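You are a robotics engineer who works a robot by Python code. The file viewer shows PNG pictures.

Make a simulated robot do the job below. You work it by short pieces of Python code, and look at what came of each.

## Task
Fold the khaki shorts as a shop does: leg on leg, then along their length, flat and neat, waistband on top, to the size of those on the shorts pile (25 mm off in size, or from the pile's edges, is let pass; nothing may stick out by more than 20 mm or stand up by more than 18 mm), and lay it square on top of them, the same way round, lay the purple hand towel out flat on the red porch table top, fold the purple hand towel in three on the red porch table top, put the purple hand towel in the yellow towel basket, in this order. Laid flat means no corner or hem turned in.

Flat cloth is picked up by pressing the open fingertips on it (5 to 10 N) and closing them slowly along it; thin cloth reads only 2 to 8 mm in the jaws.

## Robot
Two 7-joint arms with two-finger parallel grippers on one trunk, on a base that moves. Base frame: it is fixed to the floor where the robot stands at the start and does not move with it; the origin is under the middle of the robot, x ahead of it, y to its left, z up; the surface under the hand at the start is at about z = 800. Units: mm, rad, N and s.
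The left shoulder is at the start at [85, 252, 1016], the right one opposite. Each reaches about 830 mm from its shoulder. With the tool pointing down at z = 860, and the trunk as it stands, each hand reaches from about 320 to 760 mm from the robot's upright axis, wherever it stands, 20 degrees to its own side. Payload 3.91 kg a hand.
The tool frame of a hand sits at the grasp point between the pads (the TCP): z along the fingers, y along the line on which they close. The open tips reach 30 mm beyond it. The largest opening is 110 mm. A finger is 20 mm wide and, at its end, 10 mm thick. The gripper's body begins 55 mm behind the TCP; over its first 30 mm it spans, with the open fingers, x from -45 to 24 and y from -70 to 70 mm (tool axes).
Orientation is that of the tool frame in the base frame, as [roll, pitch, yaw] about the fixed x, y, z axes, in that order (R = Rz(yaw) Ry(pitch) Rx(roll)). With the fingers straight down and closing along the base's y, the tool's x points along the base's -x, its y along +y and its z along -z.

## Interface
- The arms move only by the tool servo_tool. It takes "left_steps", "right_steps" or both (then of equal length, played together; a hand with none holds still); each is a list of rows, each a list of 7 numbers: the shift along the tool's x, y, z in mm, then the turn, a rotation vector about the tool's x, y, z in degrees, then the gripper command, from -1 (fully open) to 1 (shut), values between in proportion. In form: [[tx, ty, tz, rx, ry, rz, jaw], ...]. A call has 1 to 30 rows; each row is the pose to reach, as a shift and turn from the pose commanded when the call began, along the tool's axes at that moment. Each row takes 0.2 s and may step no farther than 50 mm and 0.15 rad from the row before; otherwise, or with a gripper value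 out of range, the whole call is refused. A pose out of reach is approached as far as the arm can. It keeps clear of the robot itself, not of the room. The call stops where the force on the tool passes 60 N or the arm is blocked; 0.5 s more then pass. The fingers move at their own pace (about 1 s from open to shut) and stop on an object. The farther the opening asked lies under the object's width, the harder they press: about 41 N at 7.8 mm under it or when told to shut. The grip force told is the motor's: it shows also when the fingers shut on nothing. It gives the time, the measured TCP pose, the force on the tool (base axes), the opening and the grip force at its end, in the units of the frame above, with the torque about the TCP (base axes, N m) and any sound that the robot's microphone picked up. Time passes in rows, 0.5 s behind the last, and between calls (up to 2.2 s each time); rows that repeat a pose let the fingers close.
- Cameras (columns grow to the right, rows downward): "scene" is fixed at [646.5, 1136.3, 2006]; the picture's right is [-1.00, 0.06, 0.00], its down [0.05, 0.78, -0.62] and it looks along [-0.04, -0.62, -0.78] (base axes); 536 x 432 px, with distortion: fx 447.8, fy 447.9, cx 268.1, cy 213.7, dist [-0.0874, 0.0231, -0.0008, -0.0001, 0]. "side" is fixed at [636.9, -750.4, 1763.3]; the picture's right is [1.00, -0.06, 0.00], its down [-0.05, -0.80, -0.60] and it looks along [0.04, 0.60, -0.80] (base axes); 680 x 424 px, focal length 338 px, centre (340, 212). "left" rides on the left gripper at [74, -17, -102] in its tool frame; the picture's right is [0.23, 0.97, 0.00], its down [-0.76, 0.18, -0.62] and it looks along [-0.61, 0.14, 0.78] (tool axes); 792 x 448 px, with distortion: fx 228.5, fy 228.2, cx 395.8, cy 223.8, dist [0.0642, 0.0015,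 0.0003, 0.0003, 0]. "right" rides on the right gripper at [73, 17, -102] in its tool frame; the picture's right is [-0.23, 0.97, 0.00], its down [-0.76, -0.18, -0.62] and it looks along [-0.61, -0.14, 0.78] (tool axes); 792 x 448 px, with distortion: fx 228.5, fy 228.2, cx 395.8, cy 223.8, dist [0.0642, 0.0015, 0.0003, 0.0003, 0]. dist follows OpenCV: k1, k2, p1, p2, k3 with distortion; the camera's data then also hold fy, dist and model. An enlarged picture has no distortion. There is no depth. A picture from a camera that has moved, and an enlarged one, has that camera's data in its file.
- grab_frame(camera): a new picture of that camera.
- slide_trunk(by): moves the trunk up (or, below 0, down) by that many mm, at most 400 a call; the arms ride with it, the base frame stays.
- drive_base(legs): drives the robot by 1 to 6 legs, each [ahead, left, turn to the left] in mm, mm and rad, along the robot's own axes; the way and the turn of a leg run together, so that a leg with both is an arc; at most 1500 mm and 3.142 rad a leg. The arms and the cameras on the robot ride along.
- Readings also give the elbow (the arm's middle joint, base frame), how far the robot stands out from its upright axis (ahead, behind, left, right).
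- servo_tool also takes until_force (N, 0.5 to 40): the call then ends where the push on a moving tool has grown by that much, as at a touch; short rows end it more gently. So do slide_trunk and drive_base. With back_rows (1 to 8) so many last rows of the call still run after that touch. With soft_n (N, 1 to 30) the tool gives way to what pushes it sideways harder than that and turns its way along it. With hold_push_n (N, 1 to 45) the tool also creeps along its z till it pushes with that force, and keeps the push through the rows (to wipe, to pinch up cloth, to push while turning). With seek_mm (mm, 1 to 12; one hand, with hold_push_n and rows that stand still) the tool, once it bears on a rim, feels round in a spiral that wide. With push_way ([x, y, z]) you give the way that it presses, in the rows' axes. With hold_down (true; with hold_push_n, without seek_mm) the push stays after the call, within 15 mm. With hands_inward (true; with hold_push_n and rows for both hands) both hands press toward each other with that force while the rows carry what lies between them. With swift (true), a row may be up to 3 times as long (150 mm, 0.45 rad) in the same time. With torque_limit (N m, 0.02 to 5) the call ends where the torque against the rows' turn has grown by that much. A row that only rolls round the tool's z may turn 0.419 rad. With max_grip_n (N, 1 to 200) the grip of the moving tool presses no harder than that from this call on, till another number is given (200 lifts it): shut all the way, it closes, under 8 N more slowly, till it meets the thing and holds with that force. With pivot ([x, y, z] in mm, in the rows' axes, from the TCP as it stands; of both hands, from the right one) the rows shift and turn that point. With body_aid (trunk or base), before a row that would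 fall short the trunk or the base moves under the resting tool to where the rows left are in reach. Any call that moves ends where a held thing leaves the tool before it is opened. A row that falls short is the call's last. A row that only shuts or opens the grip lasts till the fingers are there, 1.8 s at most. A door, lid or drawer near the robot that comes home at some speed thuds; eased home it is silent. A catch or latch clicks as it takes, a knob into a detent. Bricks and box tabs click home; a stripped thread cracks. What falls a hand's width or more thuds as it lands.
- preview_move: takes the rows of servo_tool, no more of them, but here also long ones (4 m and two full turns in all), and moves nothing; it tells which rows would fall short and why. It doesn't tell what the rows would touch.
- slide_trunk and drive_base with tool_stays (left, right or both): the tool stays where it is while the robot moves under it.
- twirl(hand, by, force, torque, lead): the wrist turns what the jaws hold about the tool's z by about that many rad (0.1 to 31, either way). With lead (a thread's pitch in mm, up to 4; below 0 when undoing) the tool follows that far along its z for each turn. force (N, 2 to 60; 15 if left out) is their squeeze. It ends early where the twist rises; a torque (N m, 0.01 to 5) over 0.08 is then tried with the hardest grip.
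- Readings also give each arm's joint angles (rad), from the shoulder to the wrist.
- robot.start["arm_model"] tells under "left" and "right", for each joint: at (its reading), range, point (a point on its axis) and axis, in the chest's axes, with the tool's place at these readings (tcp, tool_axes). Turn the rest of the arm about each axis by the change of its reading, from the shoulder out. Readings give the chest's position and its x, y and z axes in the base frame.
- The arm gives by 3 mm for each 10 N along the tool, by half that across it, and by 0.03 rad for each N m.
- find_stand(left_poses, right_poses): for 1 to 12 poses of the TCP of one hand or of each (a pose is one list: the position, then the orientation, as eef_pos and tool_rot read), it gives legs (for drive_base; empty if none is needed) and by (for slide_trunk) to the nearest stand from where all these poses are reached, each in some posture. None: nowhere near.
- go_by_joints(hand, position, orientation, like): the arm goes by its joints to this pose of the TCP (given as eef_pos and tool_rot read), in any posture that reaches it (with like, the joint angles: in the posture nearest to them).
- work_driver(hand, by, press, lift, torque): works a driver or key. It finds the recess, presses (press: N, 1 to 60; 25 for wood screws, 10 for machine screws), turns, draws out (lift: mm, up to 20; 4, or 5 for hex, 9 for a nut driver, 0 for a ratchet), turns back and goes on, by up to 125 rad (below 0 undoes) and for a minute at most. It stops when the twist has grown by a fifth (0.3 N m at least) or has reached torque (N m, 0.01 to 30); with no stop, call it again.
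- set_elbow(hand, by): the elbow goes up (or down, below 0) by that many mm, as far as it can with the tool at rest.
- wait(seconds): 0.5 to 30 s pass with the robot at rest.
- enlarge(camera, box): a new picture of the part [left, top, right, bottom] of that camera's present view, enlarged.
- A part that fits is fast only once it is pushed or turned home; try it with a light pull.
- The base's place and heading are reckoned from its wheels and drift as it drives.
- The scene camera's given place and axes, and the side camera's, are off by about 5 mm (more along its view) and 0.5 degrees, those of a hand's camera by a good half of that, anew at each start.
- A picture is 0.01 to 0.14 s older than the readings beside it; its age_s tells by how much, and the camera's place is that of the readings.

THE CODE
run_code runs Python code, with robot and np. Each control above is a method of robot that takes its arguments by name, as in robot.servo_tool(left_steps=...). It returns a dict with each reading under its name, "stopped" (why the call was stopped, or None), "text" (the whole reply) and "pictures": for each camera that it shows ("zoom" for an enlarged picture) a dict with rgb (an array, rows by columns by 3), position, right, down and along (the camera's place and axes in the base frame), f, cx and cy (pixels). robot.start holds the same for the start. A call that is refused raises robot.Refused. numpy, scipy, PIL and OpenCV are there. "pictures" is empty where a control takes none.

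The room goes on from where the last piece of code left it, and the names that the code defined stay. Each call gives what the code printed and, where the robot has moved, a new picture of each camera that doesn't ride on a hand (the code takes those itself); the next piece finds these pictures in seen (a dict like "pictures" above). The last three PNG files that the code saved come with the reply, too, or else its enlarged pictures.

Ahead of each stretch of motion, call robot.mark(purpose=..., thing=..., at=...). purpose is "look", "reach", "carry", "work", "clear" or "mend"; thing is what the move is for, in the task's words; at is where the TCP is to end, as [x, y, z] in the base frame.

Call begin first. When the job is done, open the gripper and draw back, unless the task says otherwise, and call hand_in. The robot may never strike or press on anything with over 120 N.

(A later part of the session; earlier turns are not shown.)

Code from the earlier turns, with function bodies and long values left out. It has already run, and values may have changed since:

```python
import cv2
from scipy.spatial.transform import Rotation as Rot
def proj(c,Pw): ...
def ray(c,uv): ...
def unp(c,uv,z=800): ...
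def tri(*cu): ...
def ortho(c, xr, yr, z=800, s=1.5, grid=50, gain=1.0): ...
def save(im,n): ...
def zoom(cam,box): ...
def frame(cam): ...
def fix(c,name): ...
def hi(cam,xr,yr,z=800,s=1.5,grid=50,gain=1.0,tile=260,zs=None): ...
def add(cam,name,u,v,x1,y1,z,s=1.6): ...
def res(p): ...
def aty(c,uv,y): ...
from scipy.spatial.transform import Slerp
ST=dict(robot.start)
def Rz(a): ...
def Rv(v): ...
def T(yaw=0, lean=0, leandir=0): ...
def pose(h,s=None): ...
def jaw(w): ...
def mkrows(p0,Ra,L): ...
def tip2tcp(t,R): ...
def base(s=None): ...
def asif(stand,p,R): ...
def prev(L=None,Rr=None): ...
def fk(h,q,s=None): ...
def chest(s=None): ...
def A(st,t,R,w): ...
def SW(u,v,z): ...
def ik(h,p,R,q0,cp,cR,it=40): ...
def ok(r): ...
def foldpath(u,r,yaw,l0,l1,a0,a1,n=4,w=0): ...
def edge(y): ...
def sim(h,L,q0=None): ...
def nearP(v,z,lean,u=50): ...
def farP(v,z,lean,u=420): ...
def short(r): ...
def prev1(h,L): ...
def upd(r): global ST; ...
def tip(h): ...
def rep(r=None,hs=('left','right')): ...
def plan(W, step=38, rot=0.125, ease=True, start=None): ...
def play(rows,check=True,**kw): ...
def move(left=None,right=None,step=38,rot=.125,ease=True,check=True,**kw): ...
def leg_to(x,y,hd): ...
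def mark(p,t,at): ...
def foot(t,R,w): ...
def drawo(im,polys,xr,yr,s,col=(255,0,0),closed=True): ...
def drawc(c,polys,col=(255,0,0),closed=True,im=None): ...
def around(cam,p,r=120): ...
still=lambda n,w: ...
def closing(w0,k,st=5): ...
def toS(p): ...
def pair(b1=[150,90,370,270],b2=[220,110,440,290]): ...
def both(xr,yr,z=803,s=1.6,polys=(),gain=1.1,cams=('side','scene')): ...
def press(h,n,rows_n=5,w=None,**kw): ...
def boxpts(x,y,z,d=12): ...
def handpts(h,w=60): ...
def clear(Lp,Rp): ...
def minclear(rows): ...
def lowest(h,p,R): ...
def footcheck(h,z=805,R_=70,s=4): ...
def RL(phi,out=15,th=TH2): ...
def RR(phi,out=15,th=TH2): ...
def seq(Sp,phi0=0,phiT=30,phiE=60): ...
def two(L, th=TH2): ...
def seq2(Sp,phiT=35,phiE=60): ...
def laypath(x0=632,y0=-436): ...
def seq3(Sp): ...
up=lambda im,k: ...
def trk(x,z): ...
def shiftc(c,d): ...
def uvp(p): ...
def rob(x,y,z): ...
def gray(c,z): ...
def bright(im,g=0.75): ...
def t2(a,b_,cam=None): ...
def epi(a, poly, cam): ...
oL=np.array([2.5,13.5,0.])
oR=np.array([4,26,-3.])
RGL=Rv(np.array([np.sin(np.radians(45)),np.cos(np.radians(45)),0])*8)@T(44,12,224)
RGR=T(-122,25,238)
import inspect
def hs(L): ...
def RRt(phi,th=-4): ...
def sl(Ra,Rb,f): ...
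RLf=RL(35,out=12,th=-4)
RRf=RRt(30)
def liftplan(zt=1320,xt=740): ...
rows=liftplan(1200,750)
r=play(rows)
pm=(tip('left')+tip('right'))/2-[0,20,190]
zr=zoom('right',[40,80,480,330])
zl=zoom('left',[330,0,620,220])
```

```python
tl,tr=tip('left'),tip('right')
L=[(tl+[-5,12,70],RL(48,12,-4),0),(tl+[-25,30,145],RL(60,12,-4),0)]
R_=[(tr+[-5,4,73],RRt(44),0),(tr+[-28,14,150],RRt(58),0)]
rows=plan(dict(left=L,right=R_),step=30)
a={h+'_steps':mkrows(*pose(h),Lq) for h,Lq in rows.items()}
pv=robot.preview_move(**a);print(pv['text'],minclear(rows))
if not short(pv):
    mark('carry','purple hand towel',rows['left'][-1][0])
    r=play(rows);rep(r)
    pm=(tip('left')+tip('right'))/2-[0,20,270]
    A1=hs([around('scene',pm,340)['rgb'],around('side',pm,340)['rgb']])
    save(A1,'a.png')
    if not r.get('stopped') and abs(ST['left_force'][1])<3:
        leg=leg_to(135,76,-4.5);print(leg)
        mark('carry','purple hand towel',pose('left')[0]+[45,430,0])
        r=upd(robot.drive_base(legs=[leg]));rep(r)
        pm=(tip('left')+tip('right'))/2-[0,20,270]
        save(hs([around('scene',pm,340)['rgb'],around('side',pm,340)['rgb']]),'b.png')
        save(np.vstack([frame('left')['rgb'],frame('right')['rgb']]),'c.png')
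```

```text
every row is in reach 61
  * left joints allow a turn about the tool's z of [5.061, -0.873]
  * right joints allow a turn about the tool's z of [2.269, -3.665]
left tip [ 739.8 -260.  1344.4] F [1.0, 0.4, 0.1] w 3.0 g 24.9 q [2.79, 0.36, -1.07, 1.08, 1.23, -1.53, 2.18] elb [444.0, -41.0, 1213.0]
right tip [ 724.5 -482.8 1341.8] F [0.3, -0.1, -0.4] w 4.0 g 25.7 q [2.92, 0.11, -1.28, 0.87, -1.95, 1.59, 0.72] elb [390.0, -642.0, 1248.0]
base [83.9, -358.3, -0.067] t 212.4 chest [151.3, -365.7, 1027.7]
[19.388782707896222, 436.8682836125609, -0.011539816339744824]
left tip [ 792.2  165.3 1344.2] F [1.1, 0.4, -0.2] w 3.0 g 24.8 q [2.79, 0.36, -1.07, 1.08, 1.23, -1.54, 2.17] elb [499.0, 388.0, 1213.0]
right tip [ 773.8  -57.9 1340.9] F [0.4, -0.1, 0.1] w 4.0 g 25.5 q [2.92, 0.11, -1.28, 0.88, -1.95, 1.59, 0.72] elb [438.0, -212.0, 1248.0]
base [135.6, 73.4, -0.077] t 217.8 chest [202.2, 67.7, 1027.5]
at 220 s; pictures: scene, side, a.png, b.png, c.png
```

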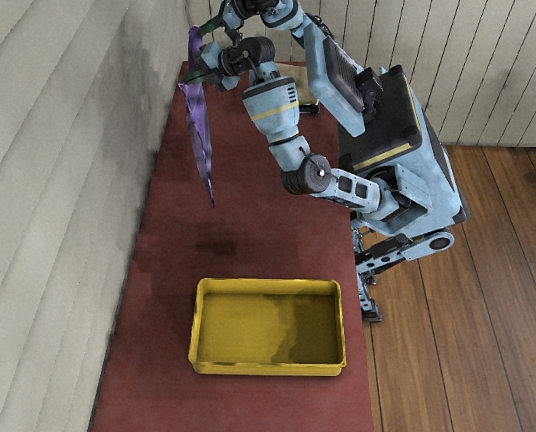

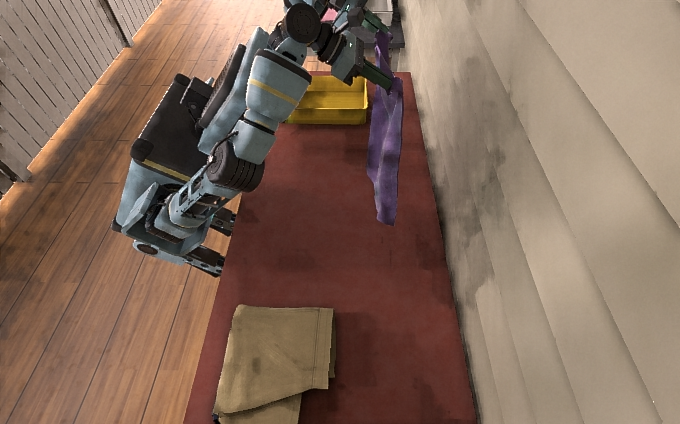

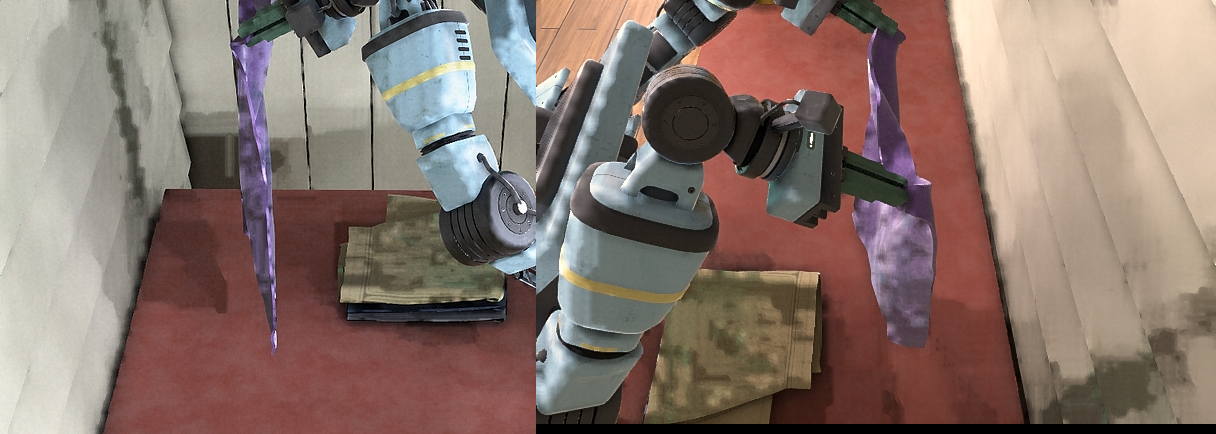

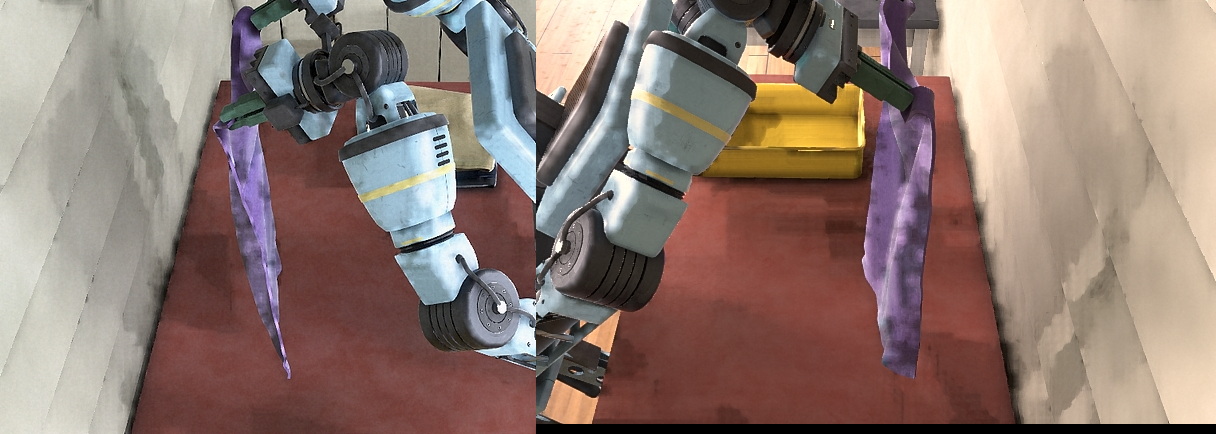

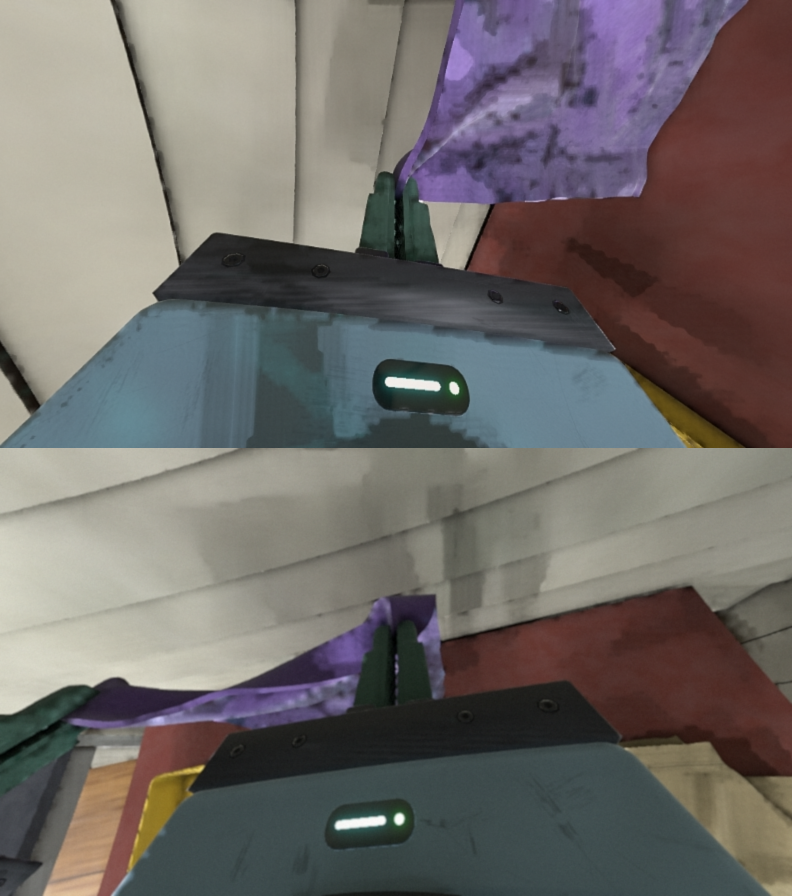

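```python
pb=np.array([780,40,900.])
zs=around('scene',pb,200);zd=around('side',pb,200)
save(hs([up(zs['rgb'],1.4) if False else zs['rgb'],zd['rgb']]),'a.png')
zl=zoom('left',[380,0,792,233]);zr=zoom('right',[40,100,480,349])
save(hs([zl['rgb'],np.clip(zr['rgb']*1.5,0,255).astype(np.uint8)]),'b.png')
print(zs['rgb'].shape,zd['rgb'].shape,zl['rgb'].shape)
```

```text
(434, 536, 3) (424, 680, 3) (447, 792, 3)
at 220 s; pictures: a.png, b.png
```

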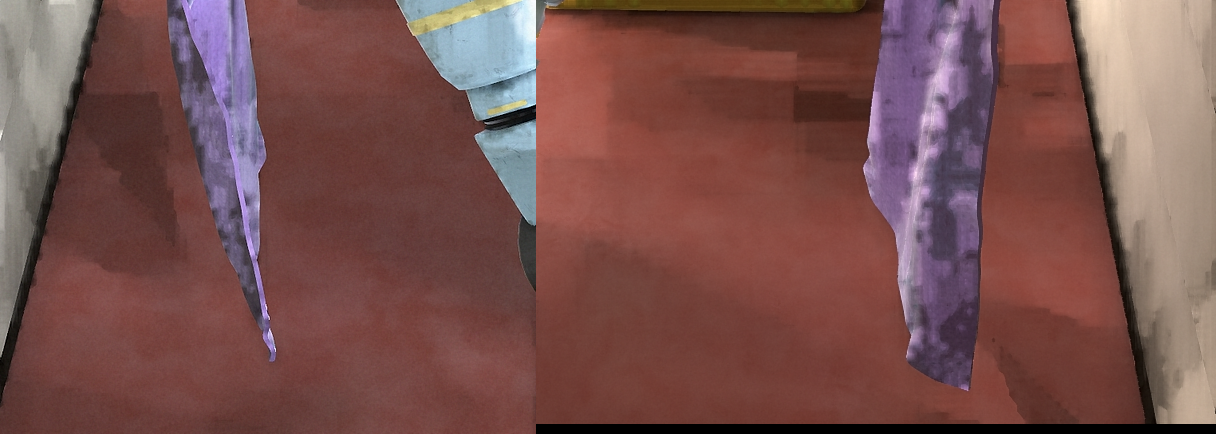

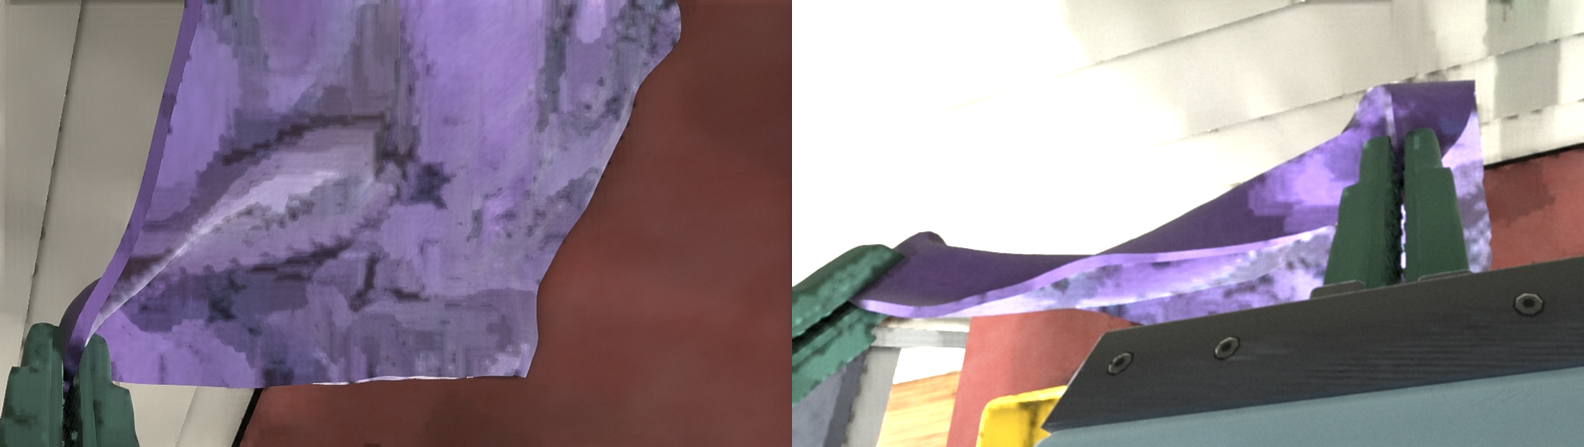

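```python
b1,e1=tri((zs,(274,361)),(zd,(864-536,168)));b2,e2=tri((zs,(266,158)),(zd,(969-536,390)))
print(b1,e1,b2,e2,np.linalg.norm(b1-b2))
b3,e3=tri((zs,(274,361)),(zl,(526,376)));print(b3,e3)
b4,e4=tri((zd,(864-536,168)),(zl,(526,376)));print(b4,e4)
# hem points: left cam vs right cam
for uv in[(130,250),(160,140),(190,10)]:
    d=ray(zl,uv);print(uv,[(np.round(zl['position']+d*t),np.round(proj(zr,zl['position']+d*t))) for t in(140,160,180,200)])
print(tip('left'),tip('right'))
```

```text
[782.95272306 159.57837233 839.9063904 ] [0.5, 0.5] [ 823.13482796 -121.64378297  833.45478779] [27.0, 27.0] 284.15158870291333
[776.31837633 166.03004026 846.29763938] [5.3, 5.3]
[779.19343266 167.30552733 831.12099796] [5.6, 5.6]
(130, 250) [(array([ 778.,  130., 1339.]), array([176., 275.])), (array([ 793.,  129., 1326.]), array([215., 249.])), (array([ 808.,  129., 1313.]), array([247., 228.])), (array([ 823.,  129., 1300.]), array([275., 209.]))]
(160, 140) [(array([ 775.,  103., 1340.]), array([228., 266.])), (array([ 789.,   99., 1327.]), array([270., 239.])), (array([ 804.,   95., 1314.]), array([305., 217.])), (array([ 818.,   91., 1301.]), array([335., 198.]))]
(190, 10) [(array([ 769.,   79., 1345.]), array([267., 262.])), (array([ 783.,   72., 1332.]), array([313., 233.])), (array([ 797.,   64., 1320.]), array([352., 209.])), (array([ 811.,   57., 1308.]), array([385., 189.]))]
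[ 792.24176355  165.32090755 1344.20475833] [ 773.77636958  -57.86537023 1340.94594566]
at 220 s; pictures: none, as the robot has not moved
```

```python
TH=-4.4
u=Rz(TH)@np.array([1.,0,0]);v=Rz(TH)@np.array([0,1.,0])
tl0,tr0=tip('left'),tip('right')
print('ahead',(tl0[:2]-base()[:2])@u[:2],(tr0[:2]-base()[:2])@u[:2],'lat',(tl0[:2]-base()[:2])@v[:2],(tr0[:2]-base()[:2])@v[:2])
for dx in(80,100,120,140):
  for pl,pr in((75,75),(88,88),(100,100)):
    Rl=RL(pl,12,TH);Rr_=RRt(pr,TH)
    rows=plan(dict(left=[(tl0+u*dx+[0,0,-20],Rl,0)],right=[(tr0+u*dx+[0,0,-20],Rr_,0)]))
    a={h+'_steps':mkrows(*pose(h),Lq) for h,Lq in rows.items()}
    print(dx,pl,robot.preview_move(**a)['text'][:260].replace('\n',' | '))
```

```text
ahead 647.6543948799037 646.3660573223899 lat 142.02691179138822 -81.91822780876129
80 75 every row is in reach
80 88 every row is in reach
80 100 every row is in reach
100 75 every row is in reach
100 88 every row is in reach
100 100 every row is in reach
120 75 every row is in reach
120 88 every row is in reach
120 100 every row is in reach
140 75 every row is in reach
140 88 every row is in reach
140 100 every row is in reach
at 220 s; pictures: scene, side
```

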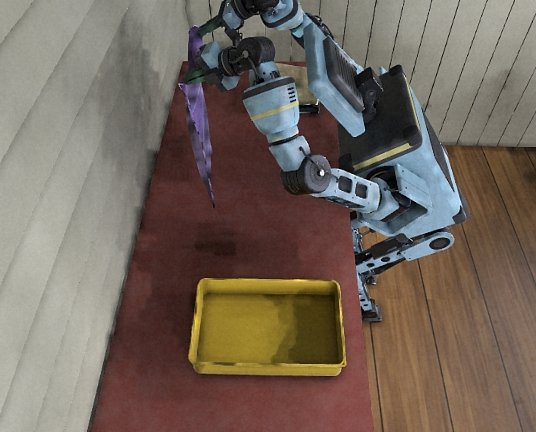

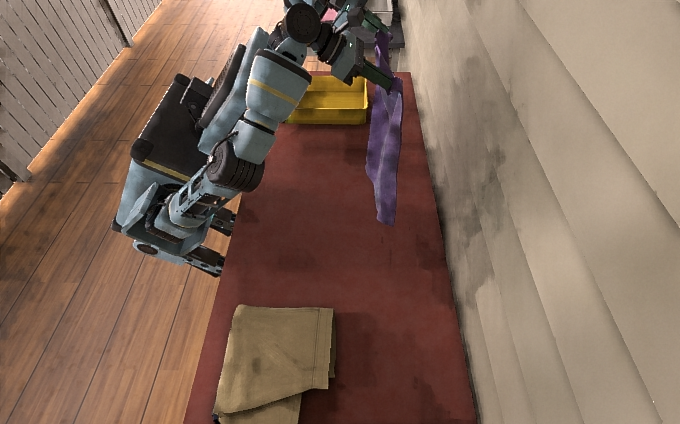

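```python
dz_r=tr0[2]-tl0[2]
def LP(s,z,pl,pr,dv=0,zr=None):
    return (np.r_[(tl0+u*s)[:2],z],RL(pl,12,TH),0),(np.r_[(tr0+u*s-v*dv)[:2],z+dz_r if zr is None else zr],RRt(pr,TH),0)
def both_(P): return dict(left=[p[0] for p in P],right=[p[1] for p in P])
S1=[LP(90,1344,70,68,1),LP(155,1338,76,74,3),LP(150,1324,76,73,3),LP(105,1297,72,68,3),LP(50,1258,66,60,3),LP(-60,1158,56,48,3),LP(-160,1062,50,40,3)]
rows1=plan(both_(S1),step=27)
a={h+'_steps':mkrows(*pose(h),Lq) for h,Lq in rows1.items()}
print(len(rows1['left']),robot.preview_move(**a)['text'],minclear(rows1))
S2=[LP(-160,1062,50,40,3),LP(-280,940,49,34,3),LP(-375,845,48,28,3),LP(-407,814,48,26,3)]
for back in(190,220,250):
    st=base()+np.r_[-u[:2]*back,0]
    try:
        pv=prev([A(st,*p[0]) for p in S2],[A(st,*p[1]) for p in S2]);print(back,st.round(2),pv['text'])
    except Exception as e: print(e)
```

```text
24 right hand would fall short: row 5, 6, 7 (row 5: the arm would meet the robot's body; short by 5.0 mm and 0.0 rad; another posture of the arm reaches the last pose; with body_aid the robot looks for a place from which the rows are in reach) 77
190 [-5.384e+01  8.798e+01 -8.000e-02] left hand would fall short: row 3, 4 (row 3: joint 4 at its end (1 is at the shoulder); short by 11.0 mm and 0.0 rad; the last pose is in reach with the trunk moved by 100.0 mm; with body_aid the robot looks for a place from which the rows are in reach)
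220 [-8.375e+01  9.028e+01 -8.000e-02] left hand would fall short: row 4 (row 4: joint 4 at its end (1 is at the shoulder); short by 6.0 mm and 0.0 rad; the last pose is in reach with the trunk moved by 50.0 mm; with body_aid the robot looks for a place from which the rows are in reach)
250 [-1.1366e+02  9.2580e+01 -8.0000e-02] every row is in reach
at 220 s; pictures: scene, side
```

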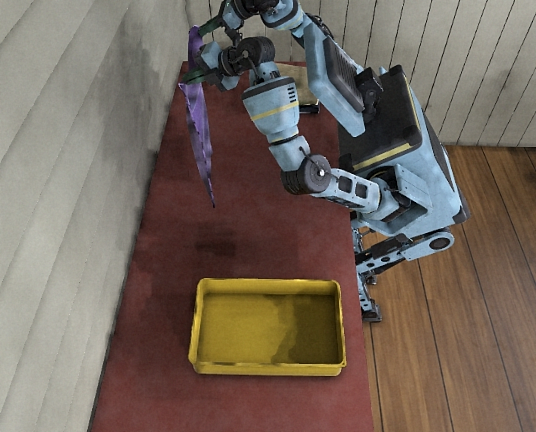

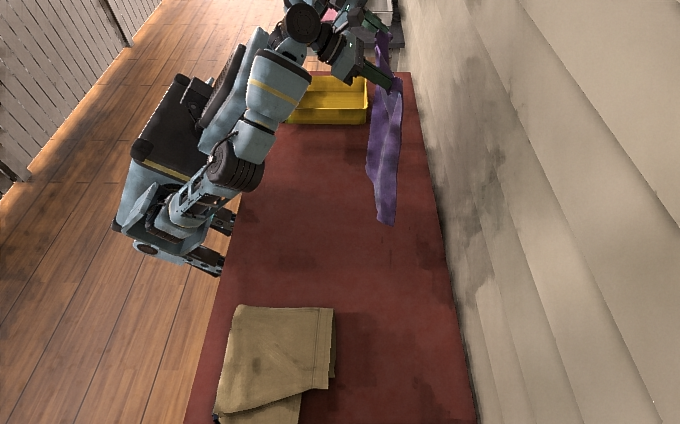

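```python
for sm,pr in((155,82),(150,80),(145,78),(140,76)):
    S1=[LP(85,1340,70,pr-10,1),LP(sm,1332,76,pr,3),LP(sm-6,1320,76,pr-2,3),LP(sm-50,1295,72,70,3),LP(sm-105,1256,66,60,3),LP(-62,1158,56,48,3),LP(-160,1062,50,40,3)]
    rows1=plan(both_(S1),step=27)
    a={h+'_steps':mkrows(*pose(h),Lq) for h,Lq in rows1.items()}
    pv=robot.preview_move(**a);print(sm,pr,len(rows1['left']),pv['text'][:200],minclear(rows1))
    if not short(pv): break
for back in(220,240,260):
    st=np.r_[base()[:2]-u[:2]*back,np.degrees(base()[2])]
    pv=prev([A(st,*p[0]) for p in S2],[A(st,*p[1]) for p in S2]);print(back,st.round(1),pv['text'])
```

```text
155 82 24 every row is in reach 77
220 [-83.8  90.3  -4.4] left hand would fall short: row 4 (row 4: joint 4 at its end (1 is at the shoulder); short by 41.0 mm and 0.0 rad; the last pose is in reach with the trunk moved by 50.0 mm; with body_aid the robot looks for a place from which the rows are in reach)
240 [-103.7   91.8   -4.4] left hand would fall short: row 4 (row 4: joint 4 at its end (1 is at the shoulder); short by 7.0 mm and 0.0 rad; the last pose is in reach with the trunk moved by 50.0 mm; with body_aid the robot looks for a place from which the rows are in reach)
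260 [-123.6   93.3   -4.4] every row is in reach
at 220 s; pictures: scene, side
```

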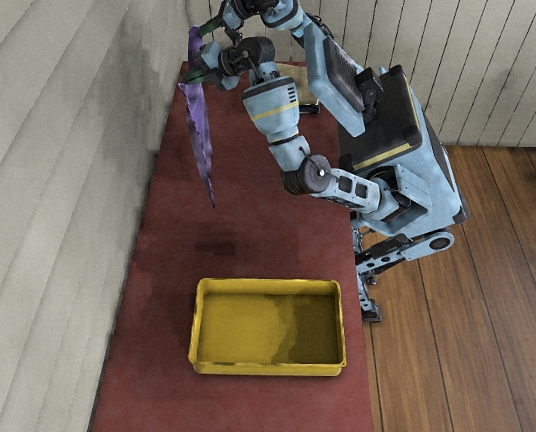

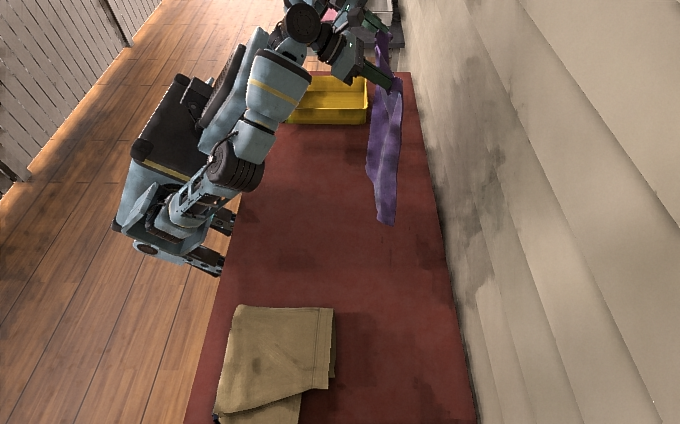

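```python
mark('work','purple hand towel',rows1['left'][-1][0])
r=play(rows1);rep(r)
save(both((450,1020),(-220,300),z=803,s=1.5,gain=1.2),'a.png')
save(np.vstack([frame('left')['rgb'],frame('right')['rgb']]),'c.png')
```

```text
* left joints allow a turn about the tool's z of [5.934, 0.0]
  * right joints allow a turn about the tool's z of [1.396, -4.538]
left tip [ 632.6  177.9 1062.1] F [1.0, 0.4, 0.2] w 3.0 g 24.4 q [2.41, 0.81, -1.1, 2.34, 1.27, -1.64, 2.95] elb [494.0, 521.0, 1086.0]
right tip [ 613.8  -48.2 1059.1] F [0.3, 0.0, 0.0] w 4.0 g 26.0 q [2.58, 0.48, -1.27, 2.08, -1.73, 1.83, 1.53] elb [468.0, -335.0, 1145.0]
base [135.6, 73.6, -0.077] t 225.5 chest [202.0, 68.2, 1027.7]
at 227 s; pictures: scene, side, a.png, c.png
```

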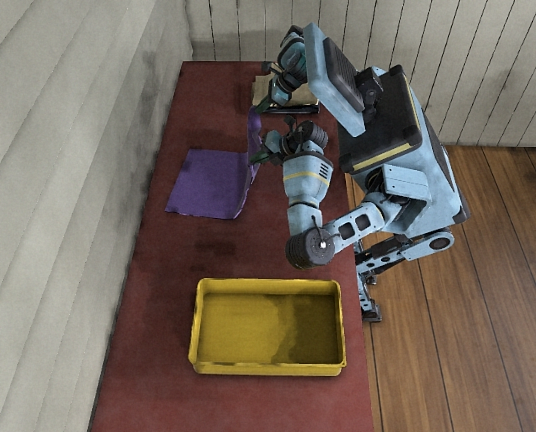

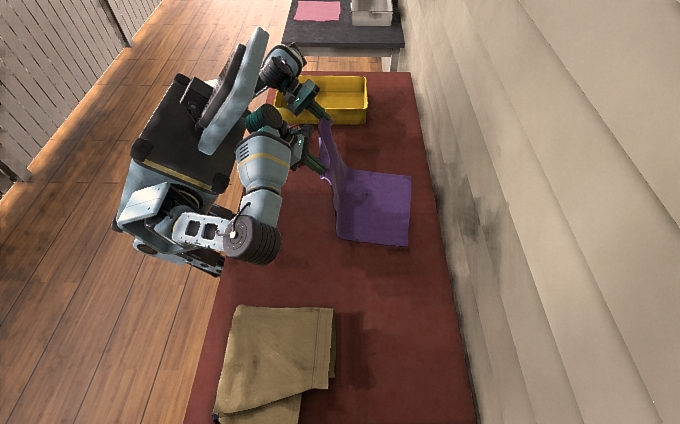

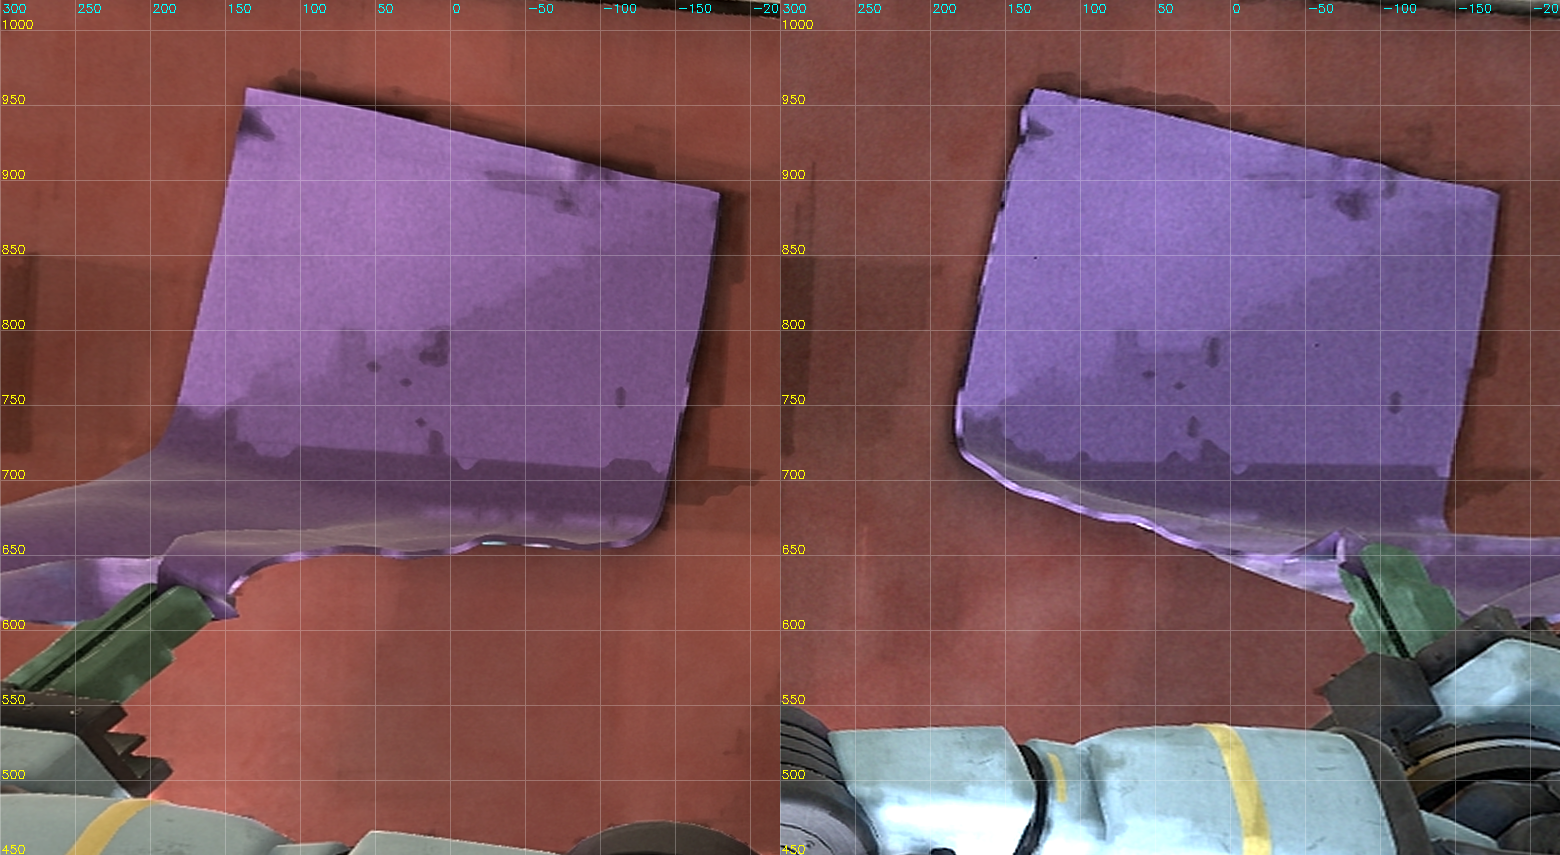

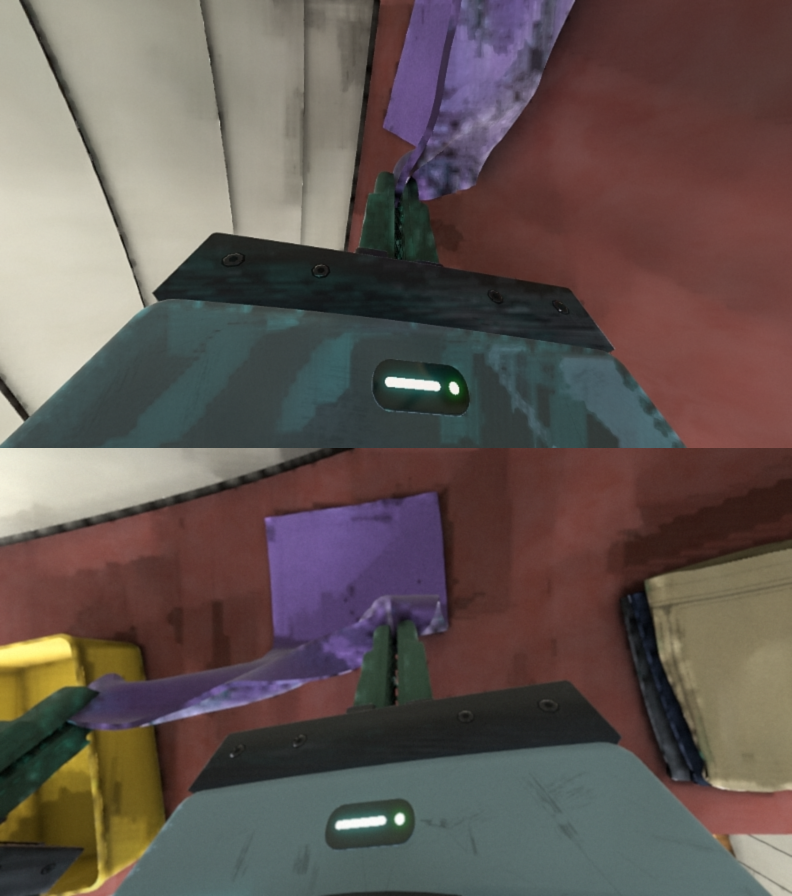

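```python
mark('work','purple hand towel',pose('left')[0])
r=upd(robot.drive_base(legs=[[-220,0,0]],tool_stays='both'));rep(r)
Z={}
for h,o in(('left',oL),('right',oR)):
    p=tip(h)-o
    for c in('side','scene'): Z[h,c]=around(c,p,60)
def dot(c,p,col=(255,255,0)):
    im=c['rgb'].copy();uv=proj(c,np.array(p,float));cv2.drawMarker(im,(int(uv[0]),int(uv[1])),col,cv2.MARKER_CROSS,14,1);return im
save(np.vstack([hs([dot(Z[h,c],tip(h)-o) for c in('side','scene')])[:424] for h,o in(('left',oL),('right',oR))]),'a.png')
save(both((450,1020),(-220,300),z=803,s=1.5,gain=1.2),'b.png')
```

```text
left tip [ 633.3  178.3 1062.4] F [0.7, 0.4, 0.0] w 3.0 g 24.6 q [2.32, 0.58, -1.22, 1.56, 1.1, -1.32, 2.45] elb [321.0, 470.0, 1068.0]
right tip [ 614.9  -46.8 1058.6] F [-0.2, -0.2, 0.0] w 4.0 g 26.0 q [2.48, 0.28, -1.38, 1.26, -1.95, 1.52, 0.94] elb [287.0, -257.0, 1118.0]
base [-83.9, 88.3, -0.076] t 232.0 chest [-16.1, 84.4, 1027.6]
at 233 s; pictures: scene, side, a.png, b.png
```

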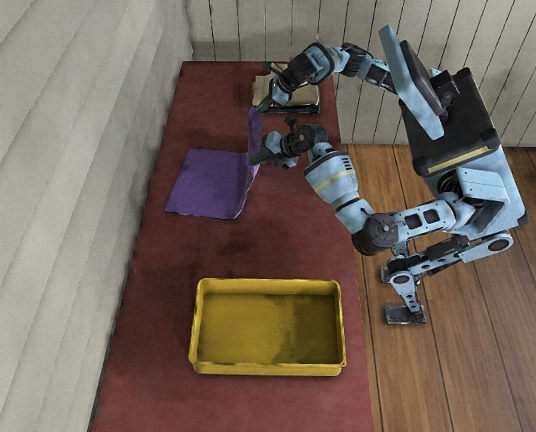

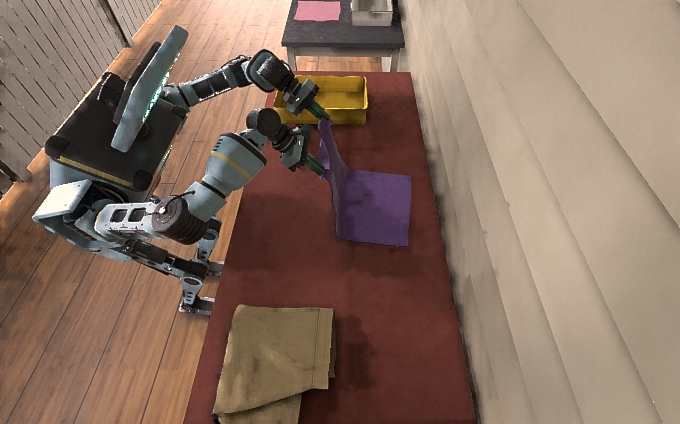

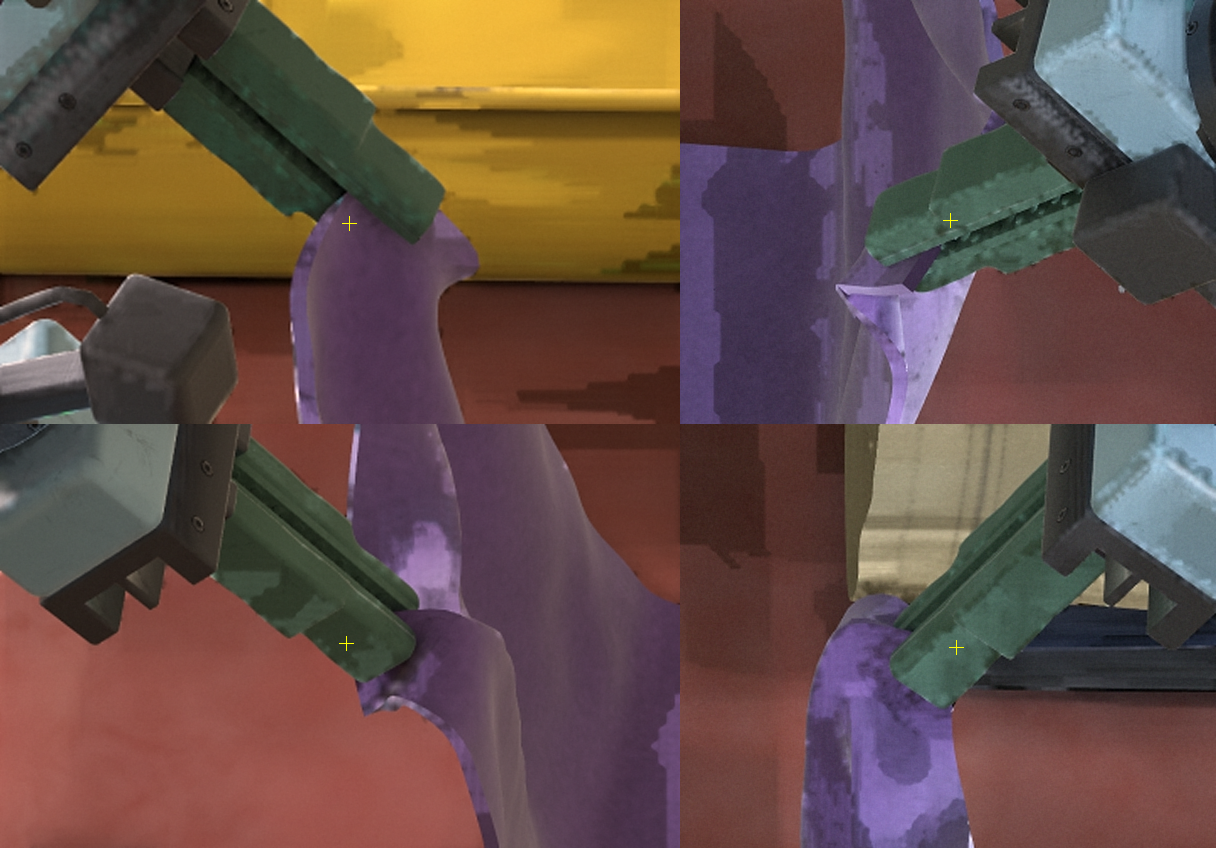

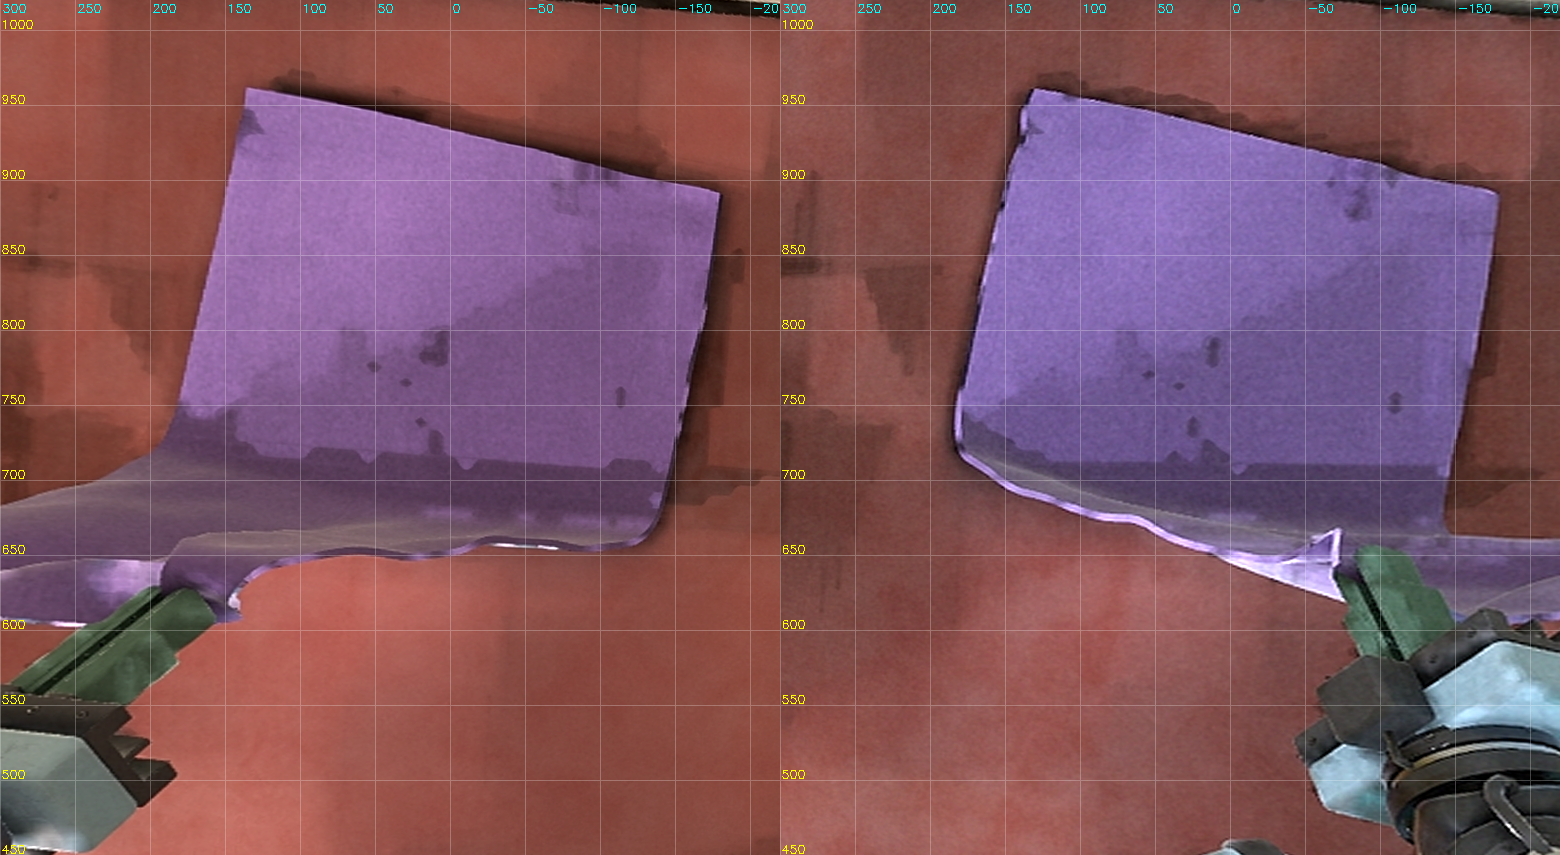

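```python
def fitoff(h,obs):
    t=tip(h);R=pose(h)[1];A_=np.zeros((3,3));b=np.zeros(3)
    for c,uv,q in obs:
        d=ray(c,uv);M=np.eye(3)-np.outer(d,d);A_+=M;b+=M@(t+R@np.array(q,float)-c['position'])
    o=np.linalg.solve(A_,b)
    return o,[round(float(np.linalg.norm(np.cross(t+R@np.array(q,float)-o-c['position'],ray(c,uv)))),1) for c,uv,q in obs]
o1=fitoff('left',[(Z['left','side'],(417,243),(10,-1.5,0)),(Z['left','side'],(446,192),(10,-11.5,0)),(Z['left','scene'],(205,267),(-10,-1.5,0)),(Z['left','scene'],(186,250),(-10,-11.5,0))])
o2=fitoff('right',[(Z['right','side'],(415,224),(10,12,0)),(Z['right','side'],(362,259),(-10,12,0)),(Z['right','scene'],(210,239),(10,-12,0)),(Z['right','scene'],(265,288),(-10,-12,0))])
print(o1,o2)
print(tip('left')-o1[0],tip('right')-o2[0],np.linalg.norm(tip('left')-o1[0]-tip('right')+o2[0]))
zr=zoom('right',[250,20,470,200]);
print([unp(zr,uv,801).round(1) for uv in[(0,0)]],zr['rgb'].shape)
save(hi('right',(600,1020),(-220,200),z=801,s=2,gain=1.3),'a.png')
```

```text
(array([-15.14173298,   7.87013936,   2.18797153]), [4.0, 5.2, 2.0, 3.4]) (array([-7.57323482, 22.55165159, -2.00285082]), [1.1, 0.9, 2.0, 1.7])
[ 648.44238663  170.40334089 1060.25404348] [ 622.506664    -69.40085354 1060.61905531] 241.20291583817473
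[array([1090.2,  270.6,  801. ])] (447, 792, 3)
at 233 s; pictures: a.png
```

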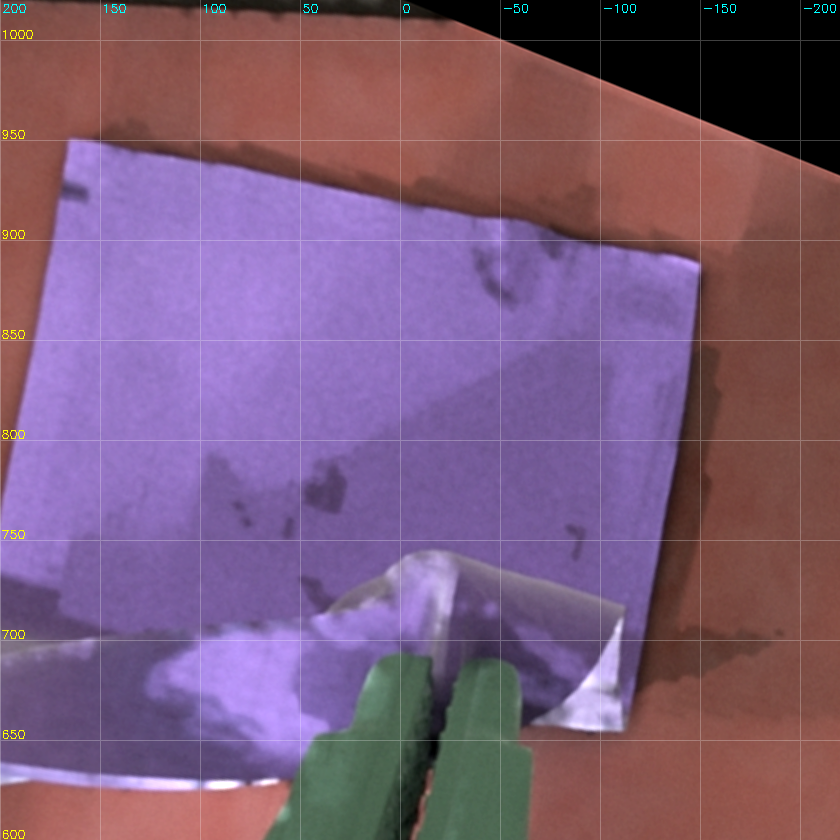

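```python
oL=np.array([-13.,6,1.5]);oR=np.array([-7.5,20,-2.5])
TH=-8.4
L=[((522,197,948),RL(49,12,-7),0),((447,211,852),RL(48,12,TH),0),((421,215,815.5),RL(47,12,TH),0)]
R_=[((490,-30,944),RRt(33,-7),0),((404,-18.5,847),RRt(27,TH),0),((377.5,-15,809),RRt(25,TH),0)]
rows=plan(dict(left=L,right=R_),step=27)
a={h+'_steps':mkrows(*pose(h),Lq) for h,Lq in rows.items()}
pv=robot.preview_move(**a);print(pv['text'],minclear(rows))
print(sim('left',rows['left'])[-1],sim('right',rows['right'])[-1])
if not short(pv):
    mark('work','purple hand towel',rows['left'][-1][0])
    r=play(rows);rep(r)
    save(both((300,1000),(-220,320),z=803,s=1.4,gain=1.2),'a.png')
    save(hs([np.clip(zoom('left',[250,0,620,260])['rgb']*1.3,0,255).astype(np.uint8),np.clip(zoom('right',[200,40,540,260])['rgb']*1.4,0,255).astype(np.uint8)]),'b.png')
    save(np.vstack([hs([around(c,tip(h)-o,75)['rgb'] for c in('side','scene')])[:424] for h,o in(('left',oL),('right',oR))]),'c.png')
```

```text
every row is in reach 79
(True, array([ 1.83,  1.03, -1.42,  2.49,  0.58, -1.26,  2.96])) (True, array([ 2.14,  0.45, -1.56,  2.19, -2.03,  1.69,  1.78]))
  * left joints allow a turn about the tool's z of [6.283, -1.571]
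  * right joints allow a turn about the tool's z of [1.396, -5.061]
left tip [421.7 215.  815.3] F [1.6, 0.5, 1.6] w 3.1 g 25.4 q [1.7, 1.01, -1.28, 2.49, 0.57, -1.3, 2.9] elb [222.0, 586.0, 931.0]
right tip [378.4 -15.2 809.3] F [0.2, -0.1, 0.2] w 4.0 g 25.3 q [2.13, 0.45, -1.55, 2.19, -2.03, 1.69, 1.77] elb [283.0, -310.0, 1002.0]
base [-83.9, 88.3, -0.076] t 236.5 chest [-15.8, 84.4, 1027.6]
at 237 s; pictures: scene, side, a.png, b.png, c.png
```

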